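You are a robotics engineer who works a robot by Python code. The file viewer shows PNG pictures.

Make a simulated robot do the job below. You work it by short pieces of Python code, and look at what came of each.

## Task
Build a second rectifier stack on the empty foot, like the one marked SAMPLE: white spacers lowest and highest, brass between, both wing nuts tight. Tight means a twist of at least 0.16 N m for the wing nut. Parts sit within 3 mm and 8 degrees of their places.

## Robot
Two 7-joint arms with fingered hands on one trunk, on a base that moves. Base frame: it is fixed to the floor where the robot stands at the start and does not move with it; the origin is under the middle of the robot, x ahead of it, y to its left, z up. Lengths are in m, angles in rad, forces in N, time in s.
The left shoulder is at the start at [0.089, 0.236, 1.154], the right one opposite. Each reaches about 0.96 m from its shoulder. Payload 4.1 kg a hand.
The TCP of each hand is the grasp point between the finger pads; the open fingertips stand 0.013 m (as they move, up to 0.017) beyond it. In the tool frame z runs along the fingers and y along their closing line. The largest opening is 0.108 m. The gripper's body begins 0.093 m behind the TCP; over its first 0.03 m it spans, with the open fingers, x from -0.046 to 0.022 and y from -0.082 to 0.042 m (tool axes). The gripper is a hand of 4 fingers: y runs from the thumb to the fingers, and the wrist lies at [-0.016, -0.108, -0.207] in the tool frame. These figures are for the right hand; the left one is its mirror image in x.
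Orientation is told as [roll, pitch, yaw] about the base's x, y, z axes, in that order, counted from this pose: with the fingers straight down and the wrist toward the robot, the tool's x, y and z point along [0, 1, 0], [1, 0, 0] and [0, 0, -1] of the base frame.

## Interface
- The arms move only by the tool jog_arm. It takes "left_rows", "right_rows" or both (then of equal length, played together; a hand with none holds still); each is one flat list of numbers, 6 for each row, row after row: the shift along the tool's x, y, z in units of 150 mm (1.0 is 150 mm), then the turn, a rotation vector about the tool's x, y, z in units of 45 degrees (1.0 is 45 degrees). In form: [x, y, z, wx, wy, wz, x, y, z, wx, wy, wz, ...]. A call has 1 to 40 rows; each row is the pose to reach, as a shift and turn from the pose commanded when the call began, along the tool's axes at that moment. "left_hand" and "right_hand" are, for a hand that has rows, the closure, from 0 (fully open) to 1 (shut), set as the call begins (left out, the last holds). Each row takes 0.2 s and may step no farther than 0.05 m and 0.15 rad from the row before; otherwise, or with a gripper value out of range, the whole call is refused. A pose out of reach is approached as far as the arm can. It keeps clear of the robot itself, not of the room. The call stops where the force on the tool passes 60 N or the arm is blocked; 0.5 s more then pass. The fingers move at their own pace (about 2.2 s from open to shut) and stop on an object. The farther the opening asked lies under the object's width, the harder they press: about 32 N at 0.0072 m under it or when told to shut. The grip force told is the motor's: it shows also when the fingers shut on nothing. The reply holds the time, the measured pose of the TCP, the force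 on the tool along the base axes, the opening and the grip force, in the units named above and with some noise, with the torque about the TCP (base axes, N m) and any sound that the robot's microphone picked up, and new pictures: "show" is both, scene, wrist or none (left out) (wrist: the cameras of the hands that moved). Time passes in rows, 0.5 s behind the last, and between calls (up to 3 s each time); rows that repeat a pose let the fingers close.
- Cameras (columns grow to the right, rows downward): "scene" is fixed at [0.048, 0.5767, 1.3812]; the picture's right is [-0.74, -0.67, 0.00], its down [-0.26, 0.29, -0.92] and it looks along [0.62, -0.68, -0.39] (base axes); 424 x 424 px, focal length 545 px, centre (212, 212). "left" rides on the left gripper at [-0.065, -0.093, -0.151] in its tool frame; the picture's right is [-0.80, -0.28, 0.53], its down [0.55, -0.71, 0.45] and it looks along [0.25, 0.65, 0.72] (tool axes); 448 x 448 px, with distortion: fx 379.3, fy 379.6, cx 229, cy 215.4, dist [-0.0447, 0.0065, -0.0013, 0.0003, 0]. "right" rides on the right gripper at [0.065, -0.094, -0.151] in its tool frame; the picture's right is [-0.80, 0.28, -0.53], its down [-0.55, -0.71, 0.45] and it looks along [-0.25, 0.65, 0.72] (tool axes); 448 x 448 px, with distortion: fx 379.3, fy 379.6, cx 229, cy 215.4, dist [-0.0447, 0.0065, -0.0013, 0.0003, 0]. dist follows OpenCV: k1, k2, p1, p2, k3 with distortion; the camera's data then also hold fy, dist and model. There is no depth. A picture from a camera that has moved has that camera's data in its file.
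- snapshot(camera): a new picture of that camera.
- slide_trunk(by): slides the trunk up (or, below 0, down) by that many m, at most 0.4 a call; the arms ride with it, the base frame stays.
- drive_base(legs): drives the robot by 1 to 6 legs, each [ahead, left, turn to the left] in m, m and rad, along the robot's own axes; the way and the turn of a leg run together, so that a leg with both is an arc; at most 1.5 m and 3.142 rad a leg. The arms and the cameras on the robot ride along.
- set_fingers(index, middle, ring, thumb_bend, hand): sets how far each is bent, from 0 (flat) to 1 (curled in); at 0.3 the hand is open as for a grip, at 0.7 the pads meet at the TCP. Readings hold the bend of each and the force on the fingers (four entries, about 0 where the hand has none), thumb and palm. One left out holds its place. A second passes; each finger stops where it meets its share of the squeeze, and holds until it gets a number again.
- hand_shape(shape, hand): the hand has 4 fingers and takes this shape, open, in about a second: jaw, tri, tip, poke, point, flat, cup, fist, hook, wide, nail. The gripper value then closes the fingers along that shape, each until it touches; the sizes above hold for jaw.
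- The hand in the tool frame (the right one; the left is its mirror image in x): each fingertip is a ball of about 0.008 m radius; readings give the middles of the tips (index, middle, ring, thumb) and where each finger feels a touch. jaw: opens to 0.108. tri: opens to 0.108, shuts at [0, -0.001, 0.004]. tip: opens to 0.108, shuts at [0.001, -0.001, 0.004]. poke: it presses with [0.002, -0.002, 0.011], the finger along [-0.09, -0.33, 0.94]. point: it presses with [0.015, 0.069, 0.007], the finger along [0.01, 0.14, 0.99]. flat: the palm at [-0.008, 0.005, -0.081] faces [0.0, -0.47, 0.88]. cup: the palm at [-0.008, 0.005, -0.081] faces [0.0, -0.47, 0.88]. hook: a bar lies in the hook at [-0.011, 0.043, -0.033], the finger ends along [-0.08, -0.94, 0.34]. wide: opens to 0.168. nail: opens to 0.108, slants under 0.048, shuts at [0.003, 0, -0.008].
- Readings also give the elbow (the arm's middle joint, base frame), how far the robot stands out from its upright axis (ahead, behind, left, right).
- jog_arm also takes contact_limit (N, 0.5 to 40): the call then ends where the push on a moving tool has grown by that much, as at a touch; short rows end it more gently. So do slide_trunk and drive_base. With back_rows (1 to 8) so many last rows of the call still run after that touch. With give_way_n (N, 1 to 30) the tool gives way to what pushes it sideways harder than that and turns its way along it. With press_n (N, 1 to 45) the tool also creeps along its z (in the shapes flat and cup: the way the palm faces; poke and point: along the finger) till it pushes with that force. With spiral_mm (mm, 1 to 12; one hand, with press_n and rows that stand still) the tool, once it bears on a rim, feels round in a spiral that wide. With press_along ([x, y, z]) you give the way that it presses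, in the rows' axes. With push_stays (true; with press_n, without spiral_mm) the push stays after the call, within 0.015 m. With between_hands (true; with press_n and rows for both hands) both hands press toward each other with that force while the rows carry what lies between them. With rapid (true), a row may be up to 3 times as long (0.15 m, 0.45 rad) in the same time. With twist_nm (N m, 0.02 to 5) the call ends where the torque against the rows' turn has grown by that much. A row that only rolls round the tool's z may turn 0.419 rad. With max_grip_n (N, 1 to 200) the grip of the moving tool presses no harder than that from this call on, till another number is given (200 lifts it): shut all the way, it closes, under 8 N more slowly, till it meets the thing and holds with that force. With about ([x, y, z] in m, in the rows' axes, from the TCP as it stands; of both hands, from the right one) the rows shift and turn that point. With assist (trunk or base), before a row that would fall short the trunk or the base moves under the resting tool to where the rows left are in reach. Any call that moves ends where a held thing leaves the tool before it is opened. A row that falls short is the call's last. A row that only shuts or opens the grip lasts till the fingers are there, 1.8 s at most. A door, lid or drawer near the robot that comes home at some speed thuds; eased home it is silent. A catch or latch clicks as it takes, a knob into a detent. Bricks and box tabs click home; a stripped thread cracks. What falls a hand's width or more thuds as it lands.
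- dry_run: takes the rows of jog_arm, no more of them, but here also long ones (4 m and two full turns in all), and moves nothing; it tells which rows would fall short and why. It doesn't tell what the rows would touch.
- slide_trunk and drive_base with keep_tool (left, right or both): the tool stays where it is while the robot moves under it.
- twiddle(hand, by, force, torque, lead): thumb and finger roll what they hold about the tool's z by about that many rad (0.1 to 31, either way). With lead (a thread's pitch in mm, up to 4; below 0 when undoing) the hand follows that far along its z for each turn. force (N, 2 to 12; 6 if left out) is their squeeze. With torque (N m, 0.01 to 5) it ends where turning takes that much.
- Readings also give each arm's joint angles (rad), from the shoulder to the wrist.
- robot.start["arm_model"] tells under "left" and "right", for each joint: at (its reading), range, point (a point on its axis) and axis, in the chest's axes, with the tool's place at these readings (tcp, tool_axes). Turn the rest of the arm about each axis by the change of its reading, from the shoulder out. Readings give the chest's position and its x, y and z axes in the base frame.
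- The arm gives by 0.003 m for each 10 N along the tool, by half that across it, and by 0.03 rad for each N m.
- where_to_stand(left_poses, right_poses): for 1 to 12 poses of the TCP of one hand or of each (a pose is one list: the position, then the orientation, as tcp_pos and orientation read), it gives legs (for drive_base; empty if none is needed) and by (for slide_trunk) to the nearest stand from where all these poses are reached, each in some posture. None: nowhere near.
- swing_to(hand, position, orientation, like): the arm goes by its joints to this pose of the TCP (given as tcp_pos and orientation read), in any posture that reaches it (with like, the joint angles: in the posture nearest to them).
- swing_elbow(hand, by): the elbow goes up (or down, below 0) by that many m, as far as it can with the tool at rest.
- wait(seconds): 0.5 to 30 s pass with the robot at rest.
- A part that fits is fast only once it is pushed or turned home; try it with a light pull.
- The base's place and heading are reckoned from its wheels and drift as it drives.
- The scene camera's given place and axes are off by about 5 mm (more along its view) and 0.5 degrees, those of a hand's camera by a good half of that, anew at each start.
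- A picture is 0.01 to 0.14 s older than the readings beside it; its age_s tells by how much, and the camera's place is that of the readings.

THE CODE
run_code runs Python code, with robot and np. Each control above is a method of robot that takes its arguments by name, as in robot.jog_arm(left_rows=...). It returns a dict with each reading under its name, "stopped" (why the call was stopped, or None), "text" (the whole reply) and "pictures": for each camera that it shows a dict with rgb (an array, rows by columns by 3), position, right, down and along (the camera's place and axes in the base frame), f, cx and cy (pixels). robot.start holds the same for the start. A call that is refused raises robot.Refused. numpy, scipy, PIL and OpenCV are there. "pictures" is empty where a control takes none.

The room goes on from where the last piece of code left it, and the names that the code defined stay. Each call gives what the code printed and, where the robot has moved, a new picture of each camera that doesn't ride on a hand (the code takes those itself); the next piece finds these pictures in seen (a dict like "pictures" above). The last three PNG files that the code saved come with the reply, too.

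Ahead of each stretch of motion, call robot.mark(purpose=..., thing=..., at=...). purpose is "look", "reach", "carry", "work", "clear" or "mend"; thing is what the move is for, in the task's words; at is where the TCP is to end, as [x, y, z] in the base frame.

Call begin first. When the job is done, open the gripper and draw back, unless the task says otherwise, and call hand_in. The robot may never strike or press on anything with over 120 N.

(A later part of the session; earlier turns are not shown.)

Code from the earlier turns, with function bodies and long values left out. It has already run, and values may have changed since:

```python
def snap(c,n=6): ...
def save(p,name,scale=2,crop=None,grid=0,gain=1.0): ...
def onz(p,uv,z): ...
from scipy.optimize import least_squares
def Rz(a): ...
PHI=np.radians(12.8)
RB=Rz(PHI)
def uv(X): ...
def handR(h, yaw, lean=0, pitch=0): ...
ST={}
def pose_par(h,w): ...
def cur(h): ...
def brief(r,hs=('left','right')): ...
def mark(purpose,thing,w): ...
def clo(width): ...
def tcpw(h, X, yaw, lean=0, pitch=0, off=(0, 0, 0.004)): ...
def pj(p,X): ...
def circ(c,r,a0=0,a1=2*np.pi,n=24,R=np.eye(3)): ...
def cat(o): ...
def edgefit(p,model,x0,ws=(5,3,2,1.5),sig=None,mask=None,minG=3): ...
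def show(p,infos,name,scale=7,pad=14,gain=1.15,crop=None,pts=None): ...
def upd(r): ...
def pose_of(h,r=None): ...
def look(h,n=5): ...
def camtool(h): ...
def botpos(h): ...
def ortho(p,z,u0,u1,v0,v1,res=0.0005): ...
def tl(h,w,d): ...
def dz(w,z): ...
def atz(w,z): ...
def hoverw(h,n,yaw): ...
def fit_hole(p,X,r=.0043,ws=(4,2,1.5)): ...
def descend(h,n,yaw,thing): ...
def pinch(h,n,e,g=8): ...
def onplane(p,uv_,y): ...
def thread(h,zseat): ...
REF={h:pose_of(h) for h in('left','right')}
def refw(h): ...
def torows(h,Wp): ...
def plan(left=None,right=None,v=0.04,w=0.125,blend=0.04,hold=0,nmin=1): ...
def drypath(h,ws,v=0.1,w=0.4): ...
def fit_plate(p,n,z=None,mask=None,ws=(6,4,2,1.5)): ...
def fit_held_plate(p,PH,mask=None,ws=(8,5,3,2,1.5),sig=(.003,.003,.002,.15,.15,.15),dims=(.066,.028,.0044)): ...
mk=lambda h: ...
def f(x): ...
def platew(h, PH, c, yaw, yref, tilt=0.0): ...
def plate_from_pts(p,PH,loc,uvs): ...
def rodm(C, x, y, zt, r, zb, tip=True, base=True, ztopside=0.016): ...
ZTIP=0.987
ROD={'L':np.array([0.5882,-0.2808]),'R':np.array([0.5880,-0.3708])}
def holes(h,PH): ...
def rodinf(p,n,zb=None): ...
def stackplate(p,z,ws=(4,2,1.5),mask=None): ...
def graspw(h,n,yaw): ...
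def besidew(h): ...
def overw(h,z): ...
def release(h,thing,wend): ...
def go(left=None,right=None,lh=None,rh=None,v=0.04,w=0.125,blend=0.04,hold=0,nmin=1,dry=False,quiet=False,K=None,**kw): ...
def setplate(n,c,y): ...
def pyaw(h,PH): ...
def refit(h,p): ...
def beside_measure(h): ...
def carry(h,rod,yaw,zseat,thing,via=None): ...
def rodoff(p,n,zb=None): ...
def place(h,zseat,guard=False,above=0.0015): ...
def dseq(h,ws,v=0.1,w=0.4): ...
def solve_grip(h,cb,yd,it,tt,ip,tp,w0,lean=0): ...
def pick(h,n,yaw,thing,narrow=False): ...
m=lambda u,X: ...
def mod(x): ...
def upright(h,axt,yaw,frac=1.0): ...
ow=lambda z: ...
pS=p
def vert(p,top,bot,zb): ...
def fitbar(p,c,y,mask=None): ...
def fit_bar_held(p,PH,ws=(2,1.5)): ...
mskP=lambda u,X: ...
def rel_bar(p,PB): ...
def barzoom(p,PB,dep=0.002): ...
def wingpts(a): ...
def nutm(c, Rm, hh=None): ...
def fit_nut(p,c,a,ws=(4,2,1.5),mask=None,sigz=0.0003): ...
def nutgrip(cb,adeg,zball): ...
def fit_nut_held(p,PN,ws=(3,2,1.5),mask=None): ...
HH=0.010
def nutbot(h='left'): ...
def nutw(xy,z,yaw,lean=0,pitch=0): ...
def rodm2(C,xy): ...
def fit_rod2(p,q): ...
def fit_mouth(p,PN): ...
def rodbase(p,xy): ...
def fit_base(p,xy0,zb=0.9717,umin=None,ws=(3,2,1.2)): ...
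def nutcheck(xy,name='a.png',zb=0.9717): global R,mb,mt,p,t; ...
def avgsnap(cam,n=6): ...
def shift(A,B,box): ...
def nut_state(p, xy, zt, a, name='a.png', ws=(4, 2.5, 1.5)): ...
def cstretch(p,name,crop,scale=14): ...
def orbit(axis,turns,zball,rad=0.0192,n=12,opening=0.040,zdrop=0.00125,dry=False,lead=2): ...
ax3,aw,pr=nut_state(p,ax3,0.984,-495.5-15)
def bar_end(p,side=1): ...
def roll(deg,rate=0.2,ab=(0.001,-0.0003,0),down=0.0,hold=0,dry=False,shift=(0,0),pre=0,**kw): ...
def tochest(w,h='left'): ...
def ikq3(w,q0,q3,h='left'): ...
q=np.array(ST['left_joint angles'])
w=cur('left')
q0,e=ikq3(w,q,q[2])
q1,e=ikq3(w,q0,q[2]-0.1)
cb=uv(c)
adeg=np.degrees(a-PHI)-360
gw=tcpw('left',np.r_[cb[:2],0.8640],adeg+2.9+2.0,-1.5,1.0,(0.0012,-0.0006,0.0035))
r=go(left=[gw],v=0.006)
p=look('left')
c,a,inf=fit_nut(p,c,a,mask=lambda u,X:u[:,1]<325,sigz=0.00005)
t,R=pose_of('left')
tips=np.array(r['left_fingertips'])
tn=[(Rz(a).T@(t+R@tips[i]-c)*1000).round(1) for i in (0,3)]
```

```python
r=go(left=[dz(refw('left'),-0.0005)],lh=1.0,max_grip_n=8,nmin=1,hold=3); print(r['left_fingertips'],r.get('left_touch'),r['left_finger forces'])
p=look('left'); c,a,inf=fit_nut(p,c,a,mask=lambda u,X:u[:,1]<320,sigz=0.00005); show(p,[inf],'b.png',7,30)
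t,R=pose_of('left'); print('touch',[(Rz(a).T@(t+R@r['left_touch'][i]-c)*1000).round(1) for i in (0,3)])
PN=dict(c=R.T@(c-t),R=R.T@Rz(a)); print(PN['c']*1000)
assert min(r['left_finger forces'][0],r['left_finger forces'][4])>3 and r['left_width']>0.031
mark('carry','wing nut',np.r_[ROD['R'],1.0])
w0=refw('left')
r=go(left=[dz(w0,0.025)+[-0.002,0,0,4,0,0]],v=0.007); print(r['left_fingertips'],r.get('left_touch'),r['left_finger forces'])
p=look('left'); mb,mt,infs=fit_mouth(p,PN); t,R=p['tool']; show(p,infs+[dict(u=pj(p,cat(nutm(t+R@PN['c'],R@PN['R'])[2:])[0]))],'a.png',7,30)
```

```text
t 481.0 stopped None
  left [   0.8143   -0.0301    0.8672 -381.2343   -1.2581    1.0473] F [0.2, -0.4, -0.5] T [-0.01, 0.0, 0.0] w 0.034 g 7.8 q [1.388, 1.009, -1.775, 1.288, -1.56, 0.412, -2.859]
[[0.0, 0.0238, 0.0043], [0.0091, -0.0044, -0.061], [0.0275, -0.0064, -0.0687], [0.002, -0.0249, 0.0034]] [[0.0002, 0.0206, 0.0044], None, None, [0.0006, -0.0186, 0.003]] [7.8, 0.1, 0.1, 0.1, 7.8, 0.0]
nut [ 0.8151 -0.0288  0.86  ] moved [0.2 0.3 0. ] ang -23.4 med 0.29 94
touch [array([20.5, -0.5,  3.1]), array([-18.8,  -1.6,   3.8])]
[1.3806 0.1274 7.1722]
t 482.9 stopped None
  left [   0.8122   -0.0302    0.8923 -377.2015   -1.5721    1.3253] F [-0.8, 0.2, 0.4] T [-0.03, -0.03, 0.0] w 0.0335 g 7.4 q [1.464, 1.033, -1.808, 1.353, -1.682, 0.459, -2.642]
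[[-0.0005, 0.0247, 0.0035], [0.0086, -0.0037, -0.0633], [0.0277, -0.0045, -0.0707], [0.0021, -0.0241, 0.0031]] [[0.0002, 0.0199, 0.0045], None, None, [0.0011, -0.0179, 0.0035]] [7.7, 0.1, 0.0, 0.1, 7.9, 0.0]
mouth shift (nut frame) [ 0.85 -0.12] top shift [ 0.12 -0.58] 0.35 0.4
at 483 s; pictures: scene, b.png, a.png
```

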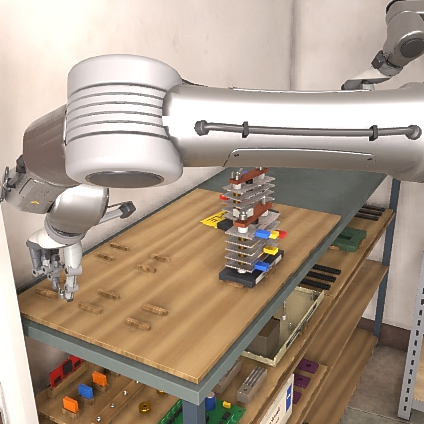

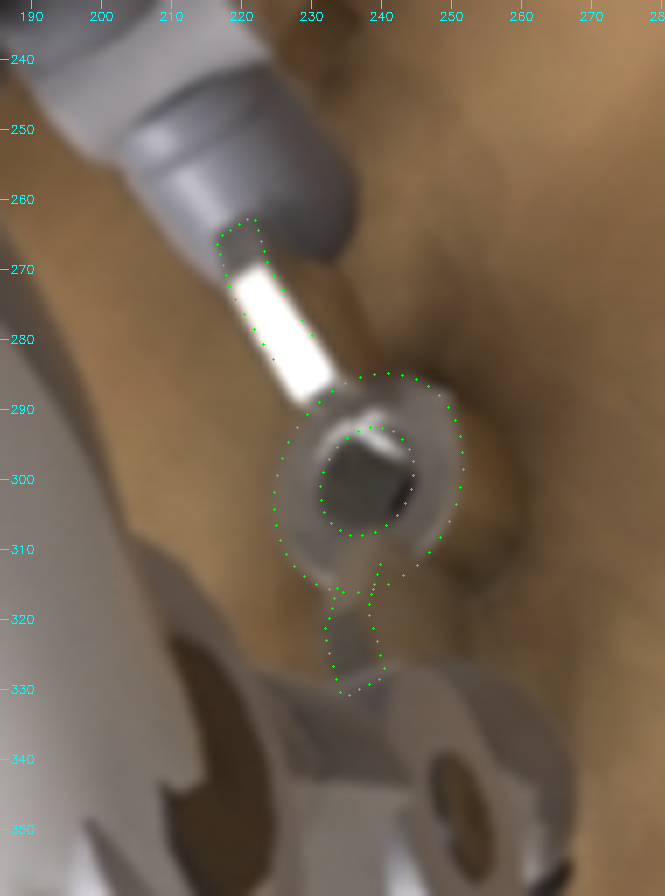

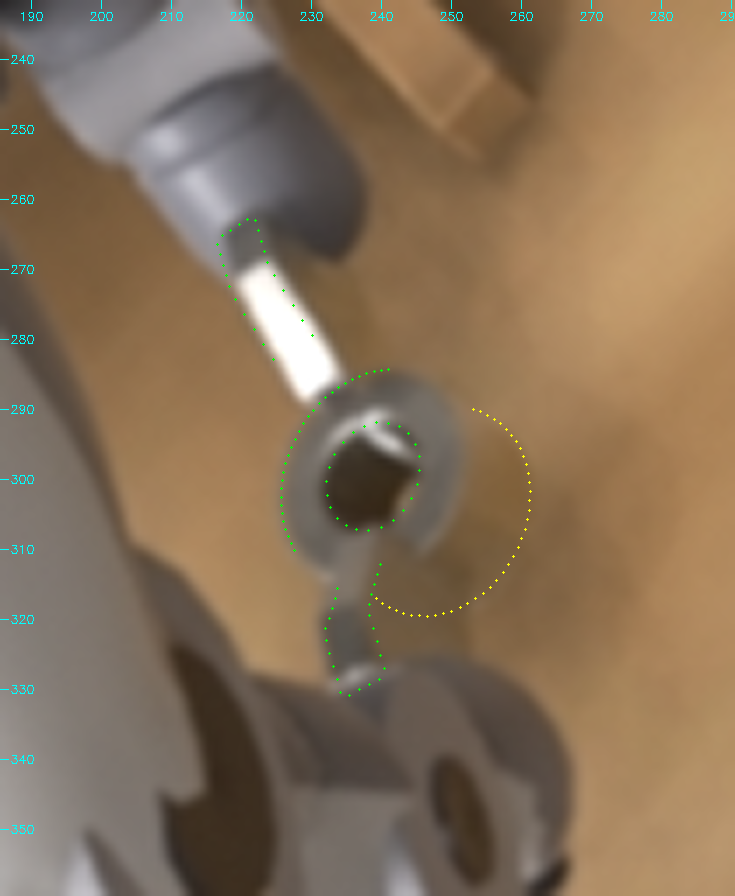

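```python
PN['c']=mt
w0=refw('left')
for Y0 in (-150,-170,-190):
    bw=tl('left',nutw(ROD['R'],ZTIP+0.007,Y0),[0.021,0.002,0])
    path=[dz(w0,0.07)+[-0.03,-0.02,0,35,0,0],np.r_[0.68,-0.22,1.04,(w0[3]*0.35+0.65*Y0),0,0],dz(bw,0.014)+[0.012,0.02,0,-8,0,0],bw]
    print(Y0); W=dseq('left',path,v=0.035,w=0.125)
    W=dseq('left',path+[[.588,-.371,.99,Y0,0,0],[.588,-.371,.99,-420,0,0]],v=0.06,w=0.25)
```

```text
-150
left 34 every row is in reach
left 37 every row is in reach
-170
left 31 every row is in reach
left 35 every row is in reach
-190
left 29 every row is in reach
left 32 every row is in reach
at 483 s; pictures: scene
```

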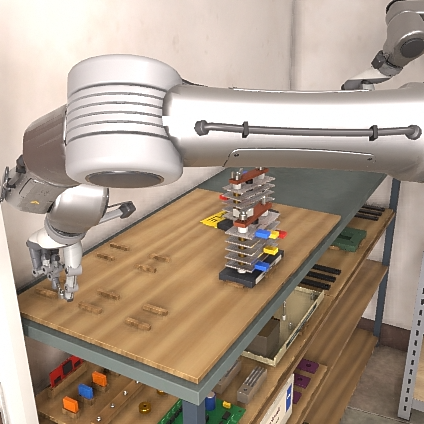

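```python
Y0=-150
axt=PN['R'][:,2]; s=least_squares(lambda q:(RB.T@handR('left',Y0,q[0],q[1])@axt)[:2],[0,0.]); print(s.x)
LN,PT=0.6*s.x
aimN=ROD['R']+[-0.0005,0.0]
w1=nutw(aimN,ZTIP+0.005,Y0,LN,PT)
path=[dz(w0,0.07)+[-0.03,-0.02,0,35,0,0],np.r_[0.68,-0.22,1.04,(w0[3]*0.35+0.65*Y0),0,0],dz(w1,0.022)+[0.012,0.025,0,-8,0,0],w1]
W=dseq('left',path,v=0.035,w=0.125)
r=go(left=path,v=0.033,w=0.12,blend=0.02); print(r['left_fingertips'],r.get('left_touch'),r['left_finger forces'],uv(r['left_elbow']),[l for l in r['text'].split('\n') if 'reach' in l])
rb=nutcheck(aimN); save(p,'b.png',2)
ps=snap('scene',4); save(ps,'c.png',14,crop=(228,180,290,230),grid=4)
```

```text
[-1.2581  1.0473]
left 34 every row is in reach
t 490.6 stopped None
  left [   0.5872   -0.3718    1.0097 -149.6547   -0.8008    0.4869] F [0.0, 0.4, -0.2] T [0.01, 0.03, 0.0] w 0.0336 g 7.6 q [1.778, 0.476, -1.874, 1.337, -0.438, 1.185, 1.265]
[[0.0004, 0.0246, 0.0036], [0.0086, -0.0037, -0.0633], [0.0277, -0.0045, -0.0707], [0.0021, -0.0244, 0.0036]] [[0.0002, 0.0179, 0.0038], None, None, [0.0019, -0.0192, 0.0031]] [7.7, 0.1, 0.0, 0.1, 7.7, 0.1] [ 0.5457 -0.037   1.3167] []
mouth shift (nut frame) [-1.96 -0.83] top shift [-1.68 -1.19] 0.16 0.23
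mouth - rod [2.  0.8 5.6] rod-nominal [-0.8 -1. ] 0.15 33
at 491 s; pictures: scene, a.png, b.png, c.png
```

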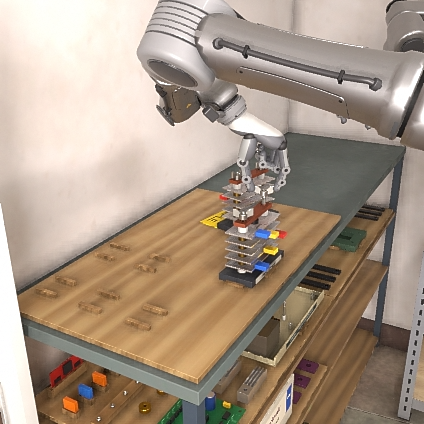

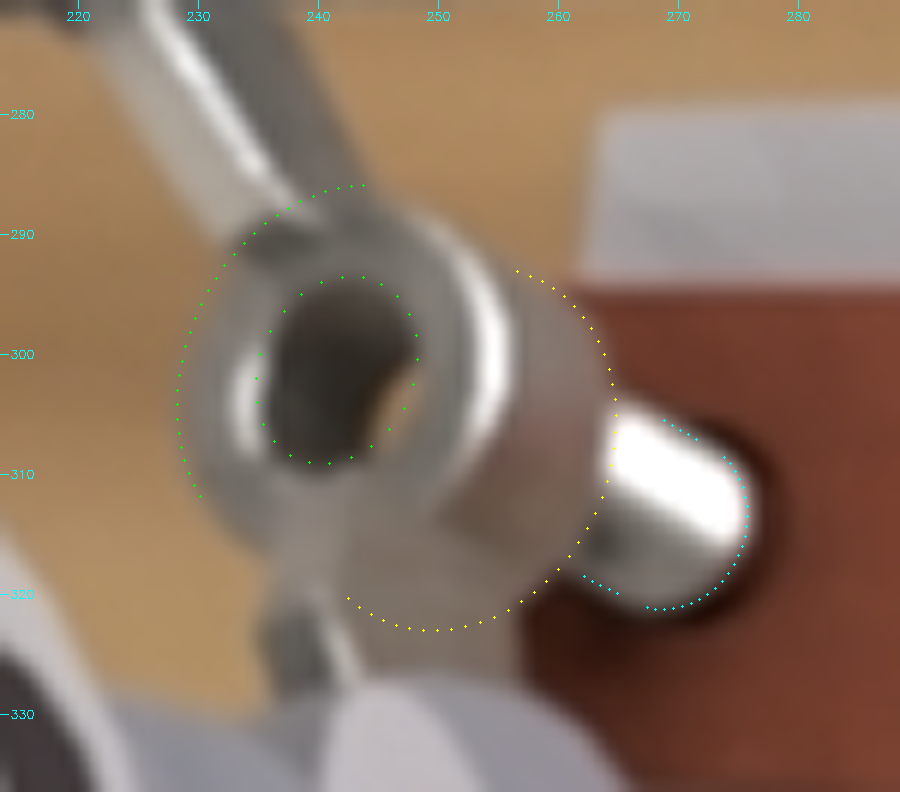

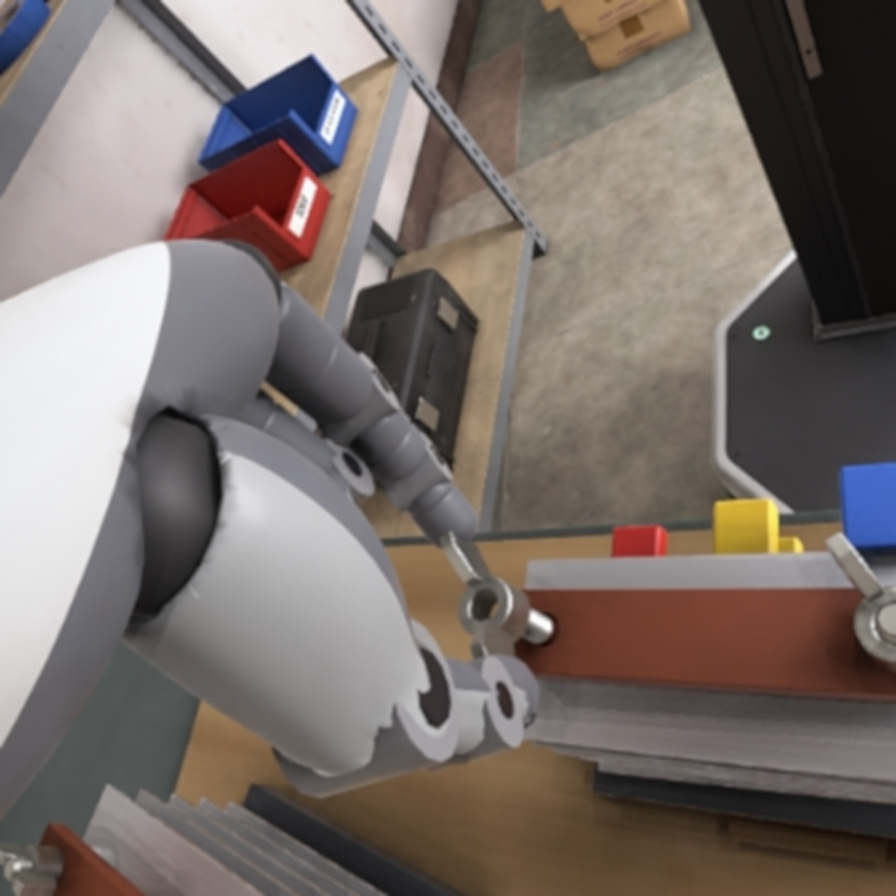

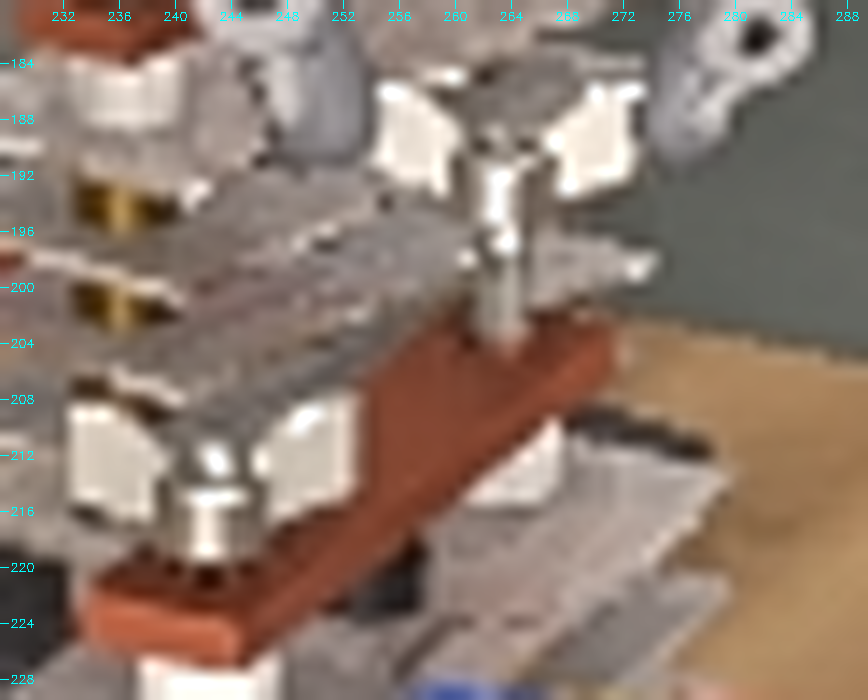

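```python
co=R.T@(p['position']-t); PN['c']=co+(mt-co)*(mt[2]+0.0026-co[2])/(mt[2]-co[2]); print(PN['c']*1000)
mb,mt,infs=fit_mouth(p,PN); e=uv(t+R@mb)-np.r_[rb,ZTIP]; print(e*1000)
w=refw('left'); w[:2]-=0.9*e[:2]
r=go(left=[dz(w,-0.0003),dz(w,-e[2]-0.0125)],v=0.0017,blend=0.0003,contact_limit=2.5); print(r.get('left_touch'),r['left_finger forces'])
rb2=nutcheck(rb); print('gap to bar',(nutbot()[2]-0.9717)*1000)
ps=snap('scene',4); save(ps,'c.png',14,crop=(228,180,290,230),grid=4)
```

```text
[0.7618 0.0089 9.7052]
mouth shift (nut frame) [-0.46  0.11] top shift [-0.28  0.09] 0.23 0.16
[ 1.331  -0.6686  2.9949]
t 493.4 stopped stopped in row 12 (left hand): the force on the tool changed by as much as was asked; the commanded pose now lies on the row's line, as far along as the tool got
  left [   0.5864   -0.3714    0.9964 -149.6378   -0.7787    0.5298] F [-0.3, 1.9, -0.1] T [0.02, -0.02, 0.02] w 0.0332 g 8.0 q [1.761, 0.471, -1.88, 1.339, -0.449, 1.169, 1.26]
[[0.0004, 0.0186, 0.004], None, None, [0.0022, -0.0201, 0.0028]] [7.0, 0.0, 0.1, 0.1, 8.3, 0.0]
mouth shift (nut frame) [-1.13 -0.2 ] top shift [-0.52 -0.51] 0.08 0.34
mouth - rod [  0.9   0.4 -10.3] rod-nominal [-0.  0.] 9 0
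gap to bar 5.038215713384586
at 493 s; pictures: scene, a.png, c.png
```

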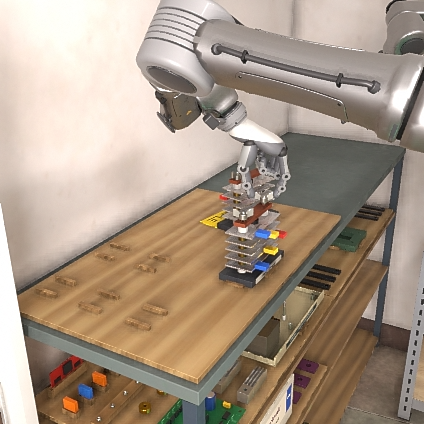

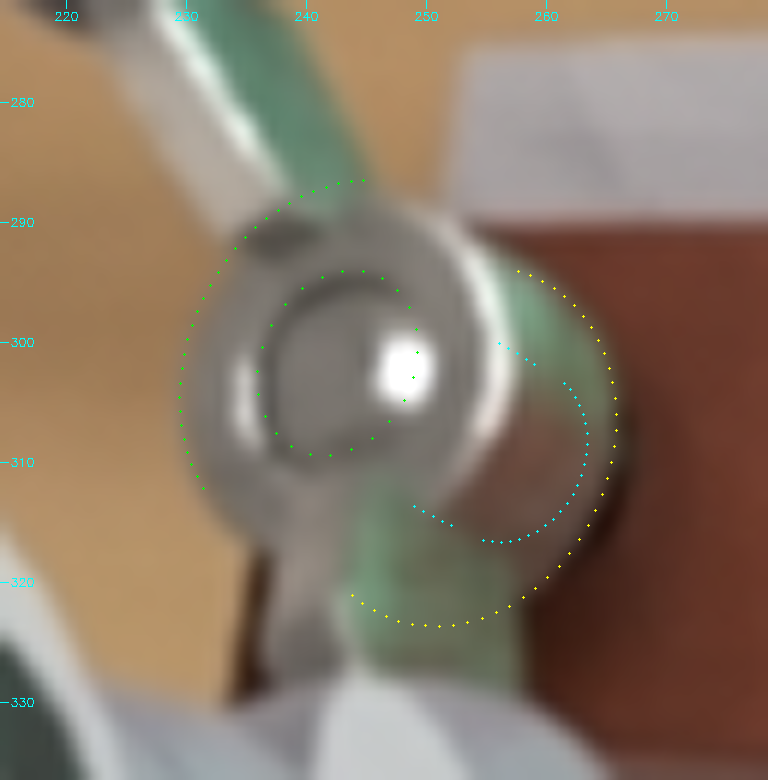

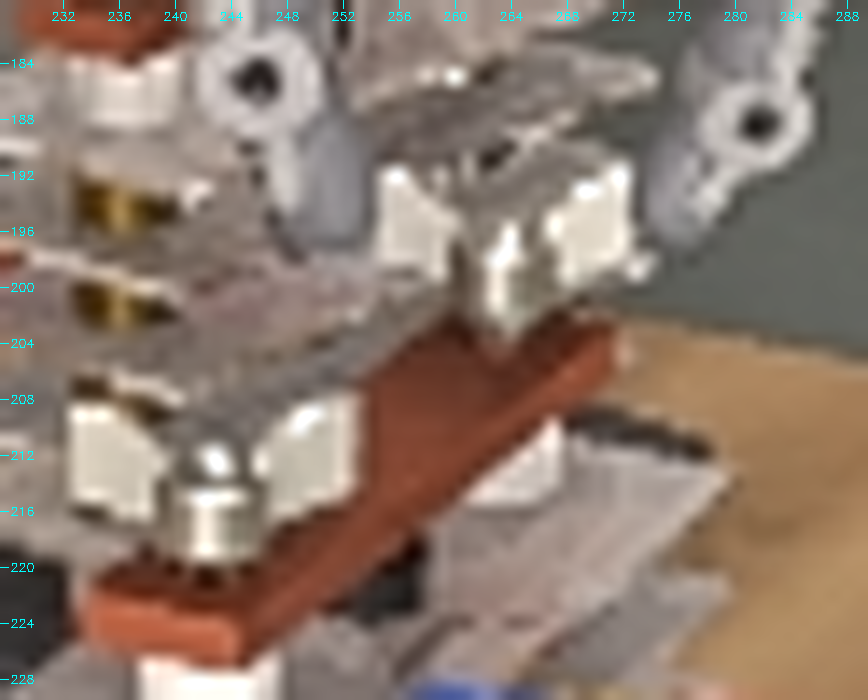

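```python
mark('work','wing nut',dz(cur('left'),-0.005))
ab=(float(mt[0]),float(mt[1]),0.012); print(ab)
roll(150,rate=0.12,dry=True)
r=roll(150,rate=0.12,ab=ab,shift=(-0.0003,-0.0002),press_n=2,twist_nm=0.12)
p=look('left'); save(p,'b.png',7,crop=(190,240,310,355),grid=5,gain=1.2); print(r['left_width'])
ps=snap('scene',4); save(ps,'c.png',14,crop=(228,180,290,230),grid=4)
```

```text
(0.0002756240591380861, -0.0005283315914697518, 0.012)
24 every row is in reach
t 498.7 stopped None
  left [   0.5877   -0.3708    0.9963 -299.6349    0.2119   -0.5838] F [-1.4, 1.3, 0.8] T [0.1, 0.0, 0.04] w 0.0328 g 8.4 q [2.025, 0.201, -1.827, 1.459, -1.41, 1.574, -0.557]
[7.7, 0.0, 0.1, 0.0, 7.2, 0.0] [[-0.0006, 0.0196, 0.0056], None, None, [0.0015, -0.019, 0.0031]] [1.92, -4.887]
0.0328
at 499 s; pictures: scene, b.png, c.png
```

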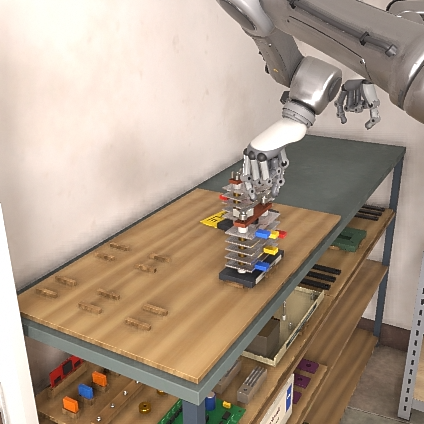

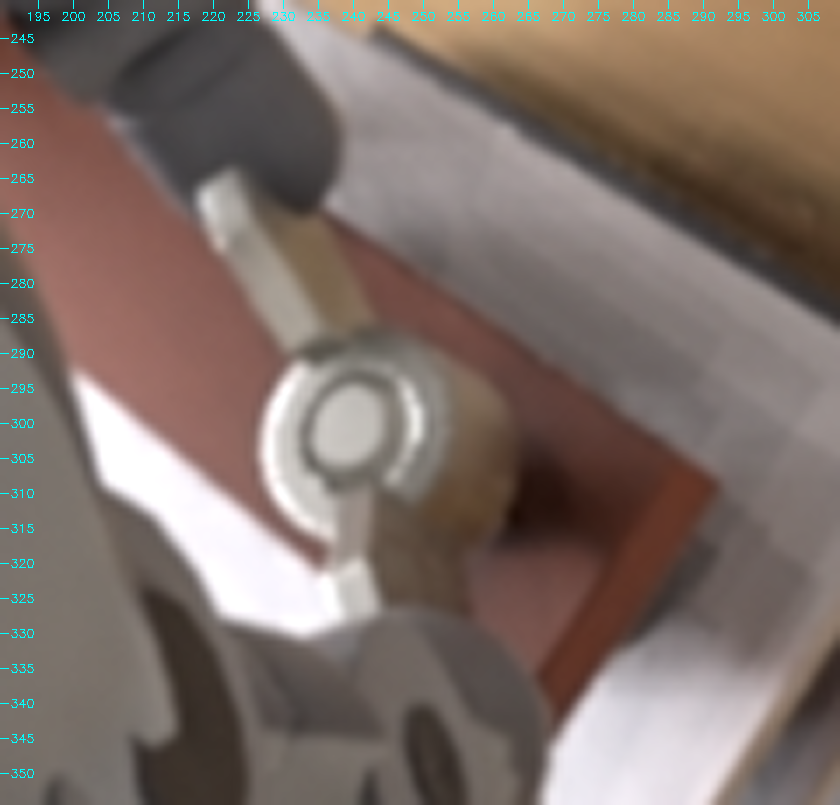

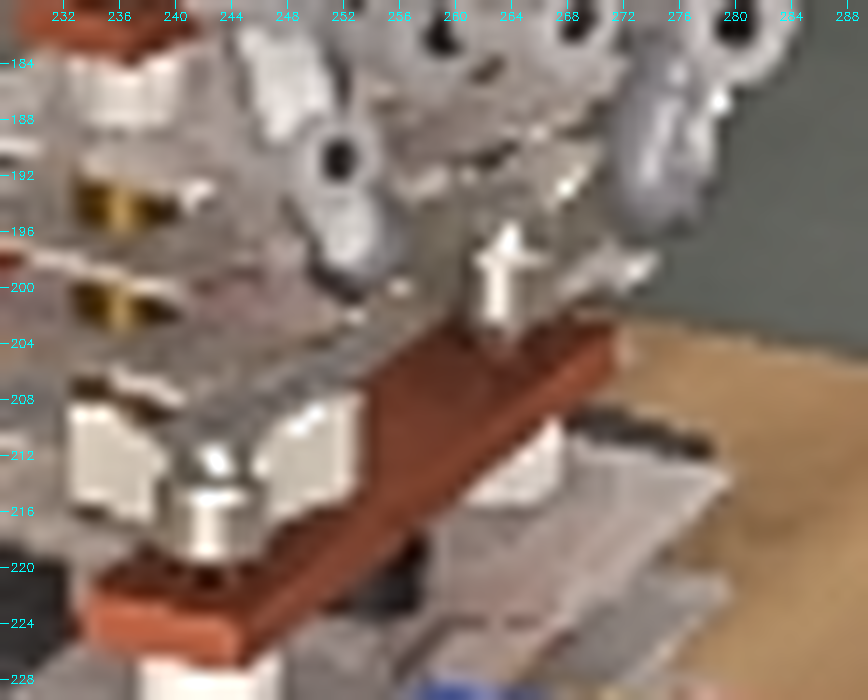

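```python
axR,awR,prR=nut_state(p,aimN,0.9862,60-2)
w0=refw('left')
r=go(left=[w0],lh=clo(0.042),nmin=1,hold=0,quiet=True); print(r['left_fingertips'],r.get('left_touch'),r['left_width'])
def orbit(axis,turns,zball,r0,rad=0.0182,n=12,zdrop=0.0013,dry=False,rend=0.0172):
    w0=refw('left'); yaw=w0[3]; it=np.array(ST['left_fingertips'][0]); W=[]; N=int(round(turns*n))
    for k in range(1,N+1):
        th=np.radians(yaw-360*k/n); f=min(1,max(0,(k-0.5)/2.5)); rr=r0+(rad-r0)*f if k<N else rend
        W.append(tcpw('left',np.r_[axis+rr*np.array([np.cos(th),np.sin(th)]),zball-zdrop*k/n],yaw,0,0,it))
    rows=torows('left',np.array(W))
    if dry: r=robot.dry_run(left_rows=rows); print(len(W),r['text'].split('\nleft fingertips')[0][:300]); return
    r=upd(robot.jog_arm(left_rows=rows)); m=cur('left')
    REF['left']=pose_par('left',m if r['stopped'] else W[-1]+0.25*(m-W[-1])); brief(r,['left']); print(r['left_finger forces'],r.get('left_touch'),r['left_fingertips']); 
    snd=[l for l in r['text'].split('\n') if 'sound' in l.lower() or 'heard' in l.lower()]
    if snd: print('SOUND',snd)
    return r
p=look('left'); axR,awR,prR=nut_state(p,axR,0.9862,awR)
orbit(axR,2,0.990,0.030,dry=True)
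```

```text
axis [-0.8  1.4] wing 59.6 rod above hub 0.73 r 2.97 med 0.32 0.12 in tool [ 1.6  0.9 10.1]
[[0.0001, 0.0287, 0.0047], [0.009, -0.0038, -0.0509], [0.0267, -0.0065, -0.0604], [0.002, -0.029, 0.0024]] None 0.0413
axis [ 0.3 -1.6] wing 60.2 rod above hub 0.68 r 2.96 med 0.32 0.11 in tool [ 1.2 -0.1  8.3]
24 every row is in reach
at 501 s; pictures: scene, a.png
```

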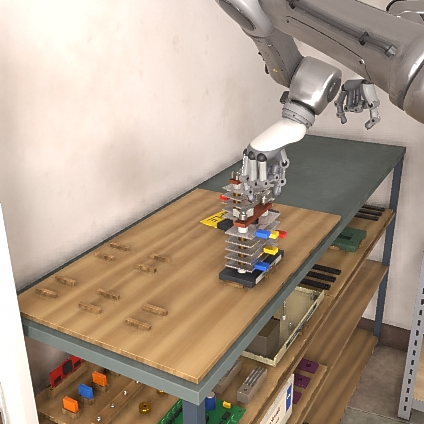

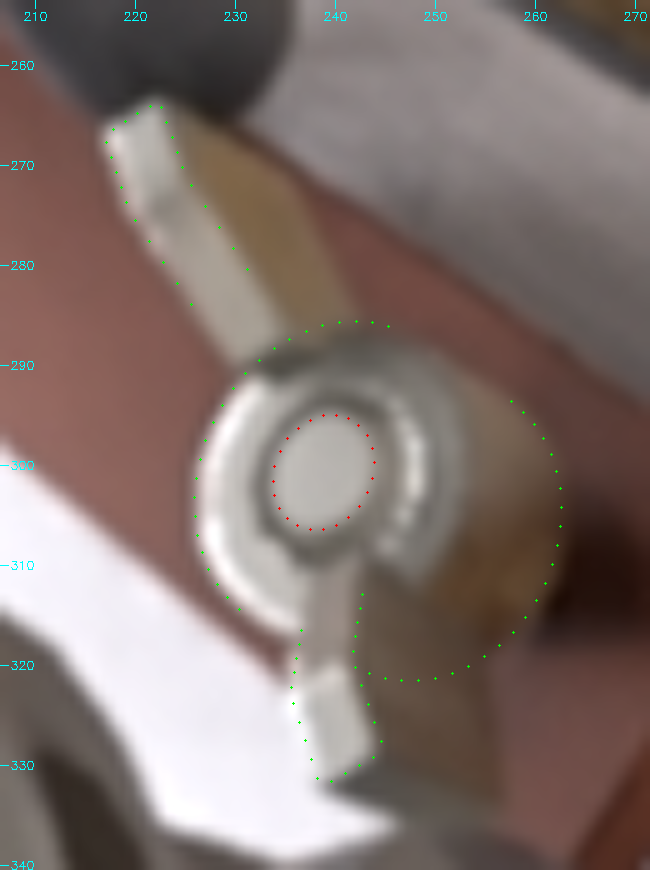

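```python
axR=aimN+np.array([-0.0006,0.0004])
r=orbit(axR,2,0.990,0.030)
p=look('left'); axR2,awR,prR=nut_state(p,axR,0.9840,60-32); save(p,'b.png',5,crop=(170,220,330,380),grid=10)
ps=snap('scene',4); save(ps,'c.png',14,crop=(228,180,290,230),grid=4)
```

```text
t 506.0 stopped None
  left [   0.5807   -0.3786    0.9906 -299.8764    0.0963   -0.1914] F [-1.8, 1.5, -0.8] T [0.02, 0.05, 0.06] w 0.0437 g 0.1 q [2.016, 0.175, -1.812, 1.449, -1.417, 1.593, -0.545]
[1.7, 0.0, 0.1, 0.0, 0.0, 0.0] [[-0.004, 0.0301, 0.004], None, None, None] [[0.0011, 0.03, 0.0053], [0.009, -0.0038, -0.0509], [0.0267, -0.0065, -0.0604], [0.002, -0.029, 0.0024]]
axis [-0.2  0.3] wing 35.2 rod above hub 3.09 r 2.96 med 0.29 0.08 in tool [-1.  10.4  6.6]
at 506 s; pictures: scene, a.png, b.png, c.png
```

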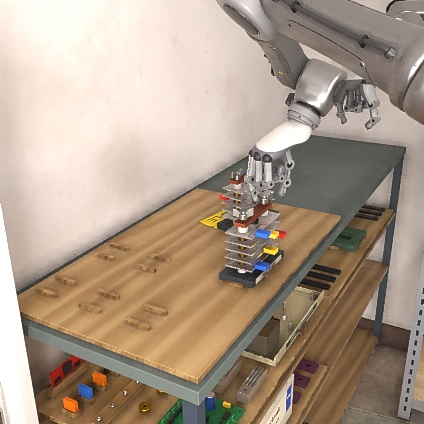

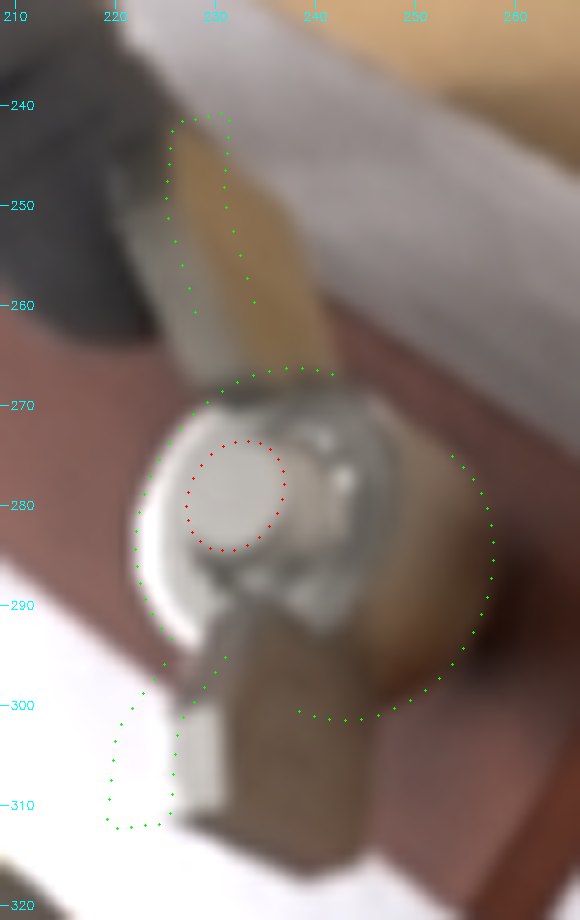

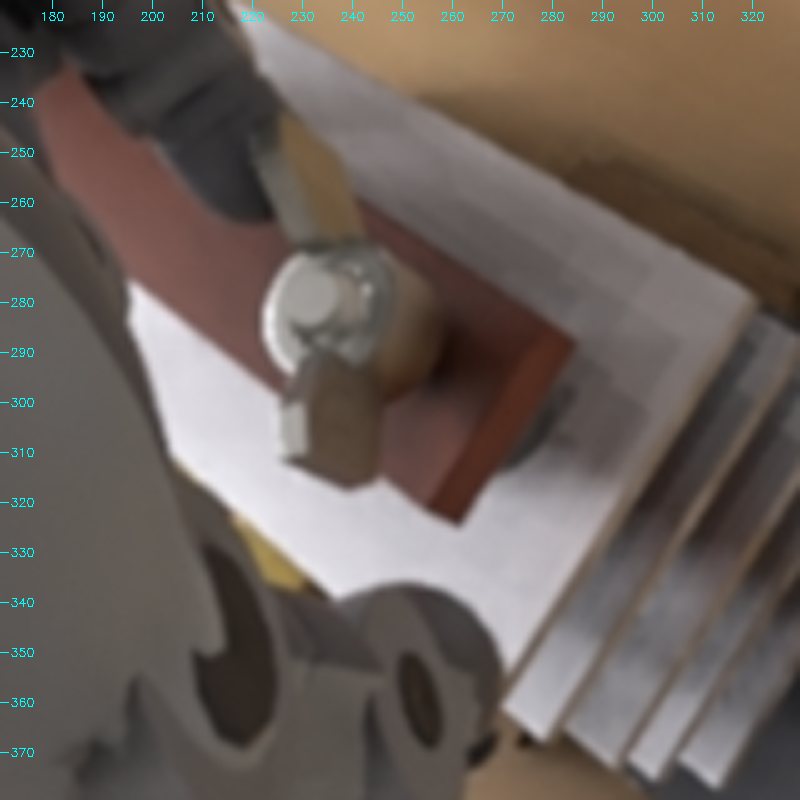

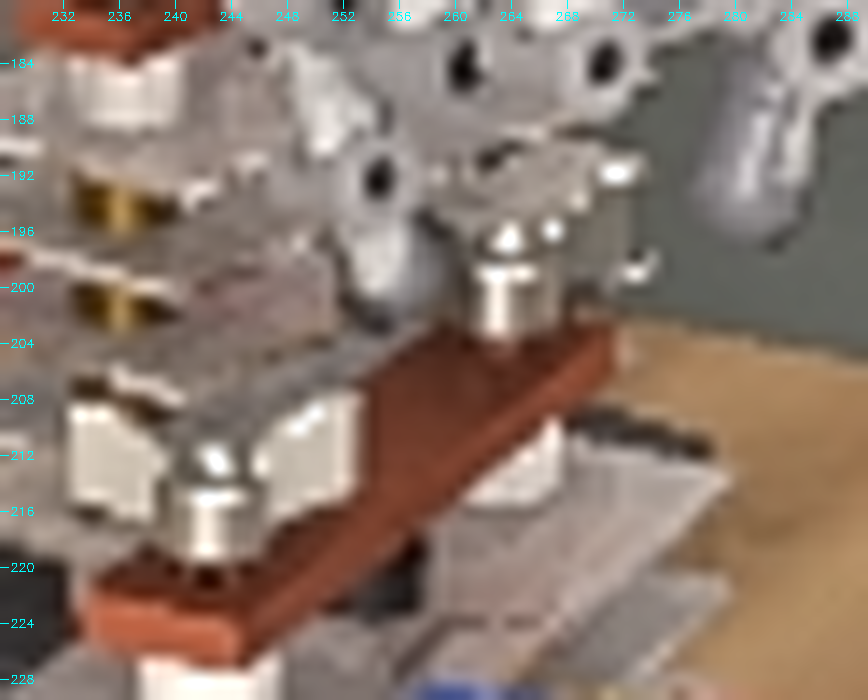

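```python
def sample_nut(p,q,angs):
    C=p['position']; c0=onz(p,q,0.9817); d=C-c0; az=np.arctan2(d[1],d[0]); best=None
    def mod(x):
        c=np.r_[x[:2],0.9817]; e=np.array([-np.sin(az),np.cos(az),0])*0.008
        return nutm(c,Rz(x[2]))[2:]+[circ(c-[0,0,HH],.008,az-1.3,az+1.3,24),circ(c,.008,az-1.0,az+1.0,16)]
    for a0 in angs:
        x,inf=edgefit(p,mod,np.r_[c0[:2],np.radians(a0)+PHI],ws=(3,2,1.5),sig=np.array([.003,.003,.3]))
        if best is None or inf['med']<best[1]['med']: best=(x,inf)
    x,inf=best; c=np.r_[x[:2],0.9817]; print(uv(c),np.degrees(x[2]-PHI),inf['med'])
    infs=[inf]
    for hgt,col in ((0.004,(255,0,0)),(0.005,(255,255,0)),(0.006,(0,255,255))): infs.append(dict(u=pj(p,cat([circ(c+[0,0,hgt],.0029,az+np.pi-1.2,az+np.pi+1.2,12)])[0]),col=col))
    return infs
infs=sample_nut(pS,(201,116),range(-120,-70,8)); show(pS,infs,'a.png',16,4,1.4)
infs=sample_nut(pS,(281,67),range(-100,-50,8)); show(pS,infs,'b.png',16,4,1.4)
```

```text
[ 0.7032 -0.4803  0.9817] -94.19244940198647 0.33741432792406595
[ 0.6866 -0.5694  0.9817] -52.509192570533735 0.379235838193131
at 506 s; pictures: a.png, b.png
```

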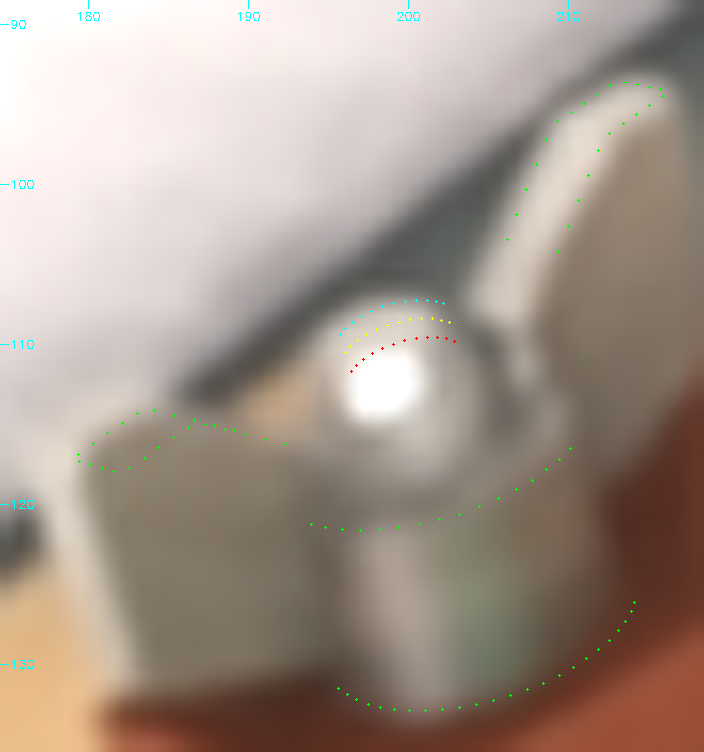

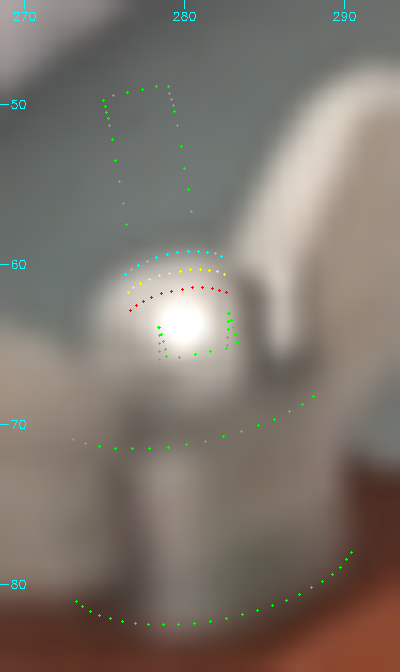

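```python
axR=(axR+axR2)/2
w0=refw('left')
W=dseq('left',[dz(w0,0.016),np.r_[axR,1.008,-95,0,0],np.r_[axR,0.988,-95,0,0],np.r_[axR,0.988,-400,0,0]],v=0.05,w=0.26)
W=dseq('left',[dz(w0,0.016),np.r_[axR,1.008,-90,0,0]],v=0.05,w=0.12)
r=orbit(axR,1,0.9875,0.0175,rad=0.018)
p=look('left'); axR2,awR,prR=nut_state(p,axR,0.9825,46); save(p,'b.png',5,crop=(170,220,330,380),grid=10)
ps=snap('scene',4); save(ps,'c.png',14,crop=(228,180,290,230),grid=4)
```

```text
left 37 every row is in reach
left 33 every row is in reach
t 508.9 stopped None
  left [   0.5805   -0.3817    0.9929 -299.8703    0.1134   -0.2539] F [-2.6, 0.1, 0.0] T [-0.01, 0.02, 0.06] w 0.0453 g 0.2 q [2.021, 0.168, -1.819, 1.44, -1.41, 1.587, -0.546]
[1.9, 0.0, 0.0, 0.0, 0.0, 0.0] [[-0.0036, 0.0304, 0.0032], None, None, None] [[0.0014, 0.0317, 0.0038], [0.009, -0.0038, -0.0509], [0.0267, -0.0065, -0.0604], [0.002, -0.029, 0.0024]]
axis [-0.8  1.5] wing 41.8 rod above hub 4.52 r 3.0 med 0.35 0.17 in tool [ 1.7 14.  10.4]
at 509 s; pictures: scene, a.png, b.png, c.png
```

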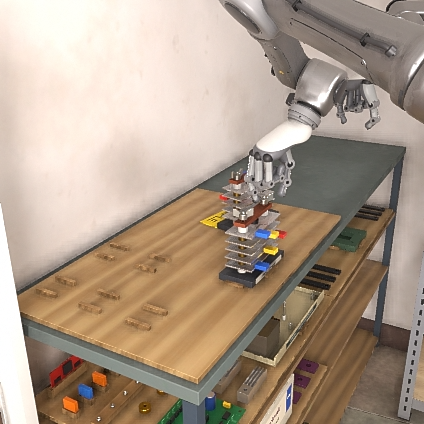

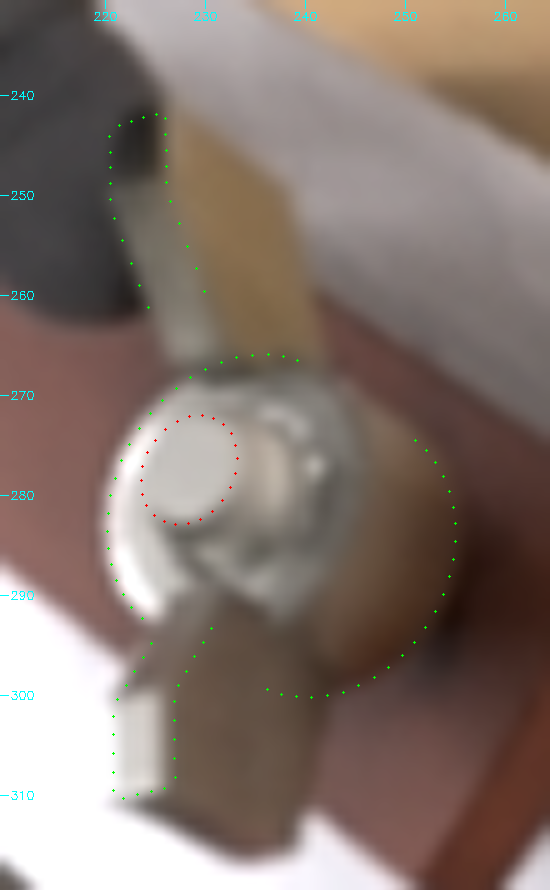

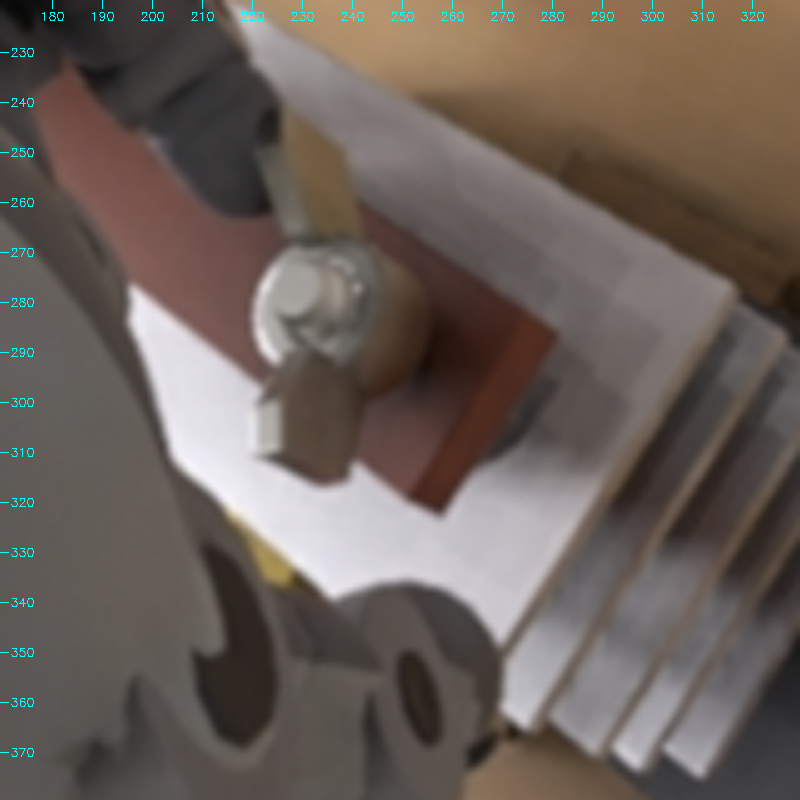

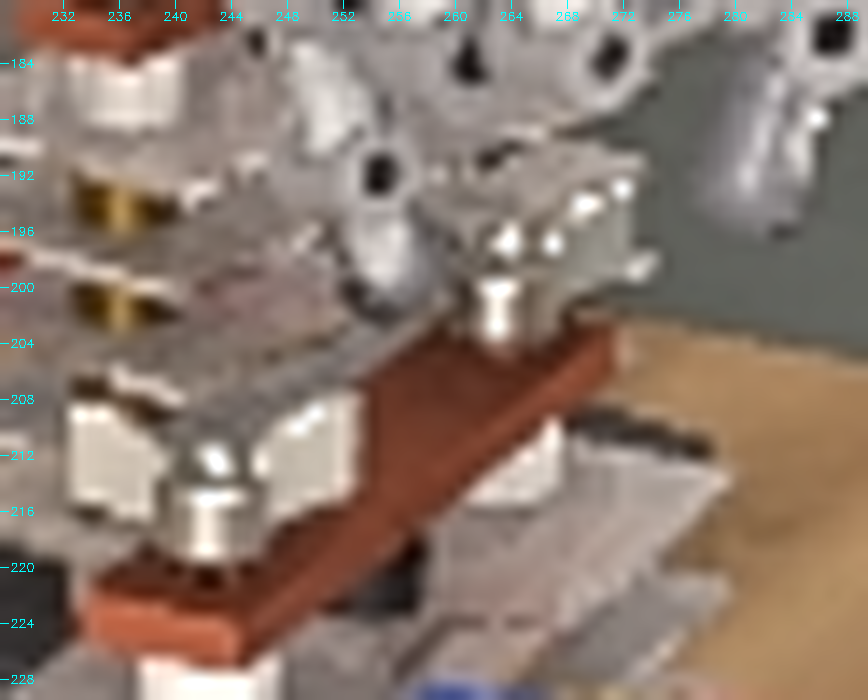

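```python
print(cur('left'), refw('left'))
print(axR, ax3, ROD)
```

```text
[   0.5805   -0.3817    0.9929 -299.8703    0.1134   -0.2539] [   0.5812   -0.3818    0.9919 -299.7353    0.0284   -0.0635]
[ 0.5868 -0.3702] [ 0.5882 -0.2809] {'L': array([ 0.5882, -0.2808]), 'R': array([ 0.588 , -0.3708])}
at 509 s; pictures: none, as the robot has not moved
```

```python
p=look('left'); save(p,'a.png',2)
S0=snap('scene',8); save(S0,'b.png',2)
print(ST['left_fingertips'], ST['left_opening'] if 'left_opening' in ST else [k for k in ST])
print([k for k in ST])
```

```text
[[0.0014, 0.0317, 0.0038], [0.009, -0.0038, -0.0509], [0.0267, -0.0065, -0.0604], [0.002, -0.029, 0.0024]] ['stopped', 'time', 'left_tcp_pos', 'left_orientation', 'left_force', 'left_torque', 'left_width', 'left_finger_force', 'left_shape', 'left_bend', 'left_finger forces', 'left_fingertips', 'left_joint angles', 'left_elbow', 'right_tcp_pos', 'right_orientation', 'right_force', 'right_torque', 'right_width', 'right_finger_force', 'right_shape', 'right_bend', 'right_finger forces', 'right_fingertips', 'right_joint angles', 'right_elbow', 'trunk travel left (down, up)', 'robot x, y, heading', 'stands out', 'chest position', 'chest axes', 'arm_model', "left joints allow a turn about the tool's z of", "right joints allow a turn about the tool's z of", 'left_touch', 'left_mean force', 'right_mean force', 'right_touch', 'stopped in row 6 (right hand)', 'stopped in row 10 (right hand)', 'stopped in row 4 (left hand)', 'stopped in row 5 (left hand)', 'stopped in row 6 (left hand)', 'stopped in row 21 (left hand)', 'left hand out of reach, approached as far as the arm can', 'stopped in row 12 (left hand)']
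['stopped', 'time', 'left_tcp_pos', 'left_orientation', 'left_force', 'left_torque', 'left_width', 'left_finger_force', 'left_shape', 'left_bend', 'left_finger forces', 'left_fingertips', 'left_joint angles', 'left_elbow', 'right_tcp_pos', 'right_orientation', 'right_force', 'right_torque', 'right_width', 'right_finger_force', 'right_shape', 'right_bend', 'right_finger forces', 'right_fingertips', 'right_joint angles', 'right_elbow', 'trunk travel left (down, up)', 'robot x, y, heading', 'stands out', 'chest position', 'chest axes', 'arm_model', "left joints allow a turn about the tool's z of", "right joints allow a turn about the tool's z of", 'left_touch', 'left_mean force', 'right_mean force', 'right_touch', 'stopped in row 6 (right hand)', 'stopped in row 10 (right hand)', 'stopped in row 4 (left hand)', 'stopped in row 5 (left hand)', 'stopped in row 6 (left hand)', 'stopped in row 21 (left hand)', 'left hand out of reach, approached as far as the arm can', 'stopped in row 12 (left hand)']
at 509 s; pictures: a.png, b.png
```

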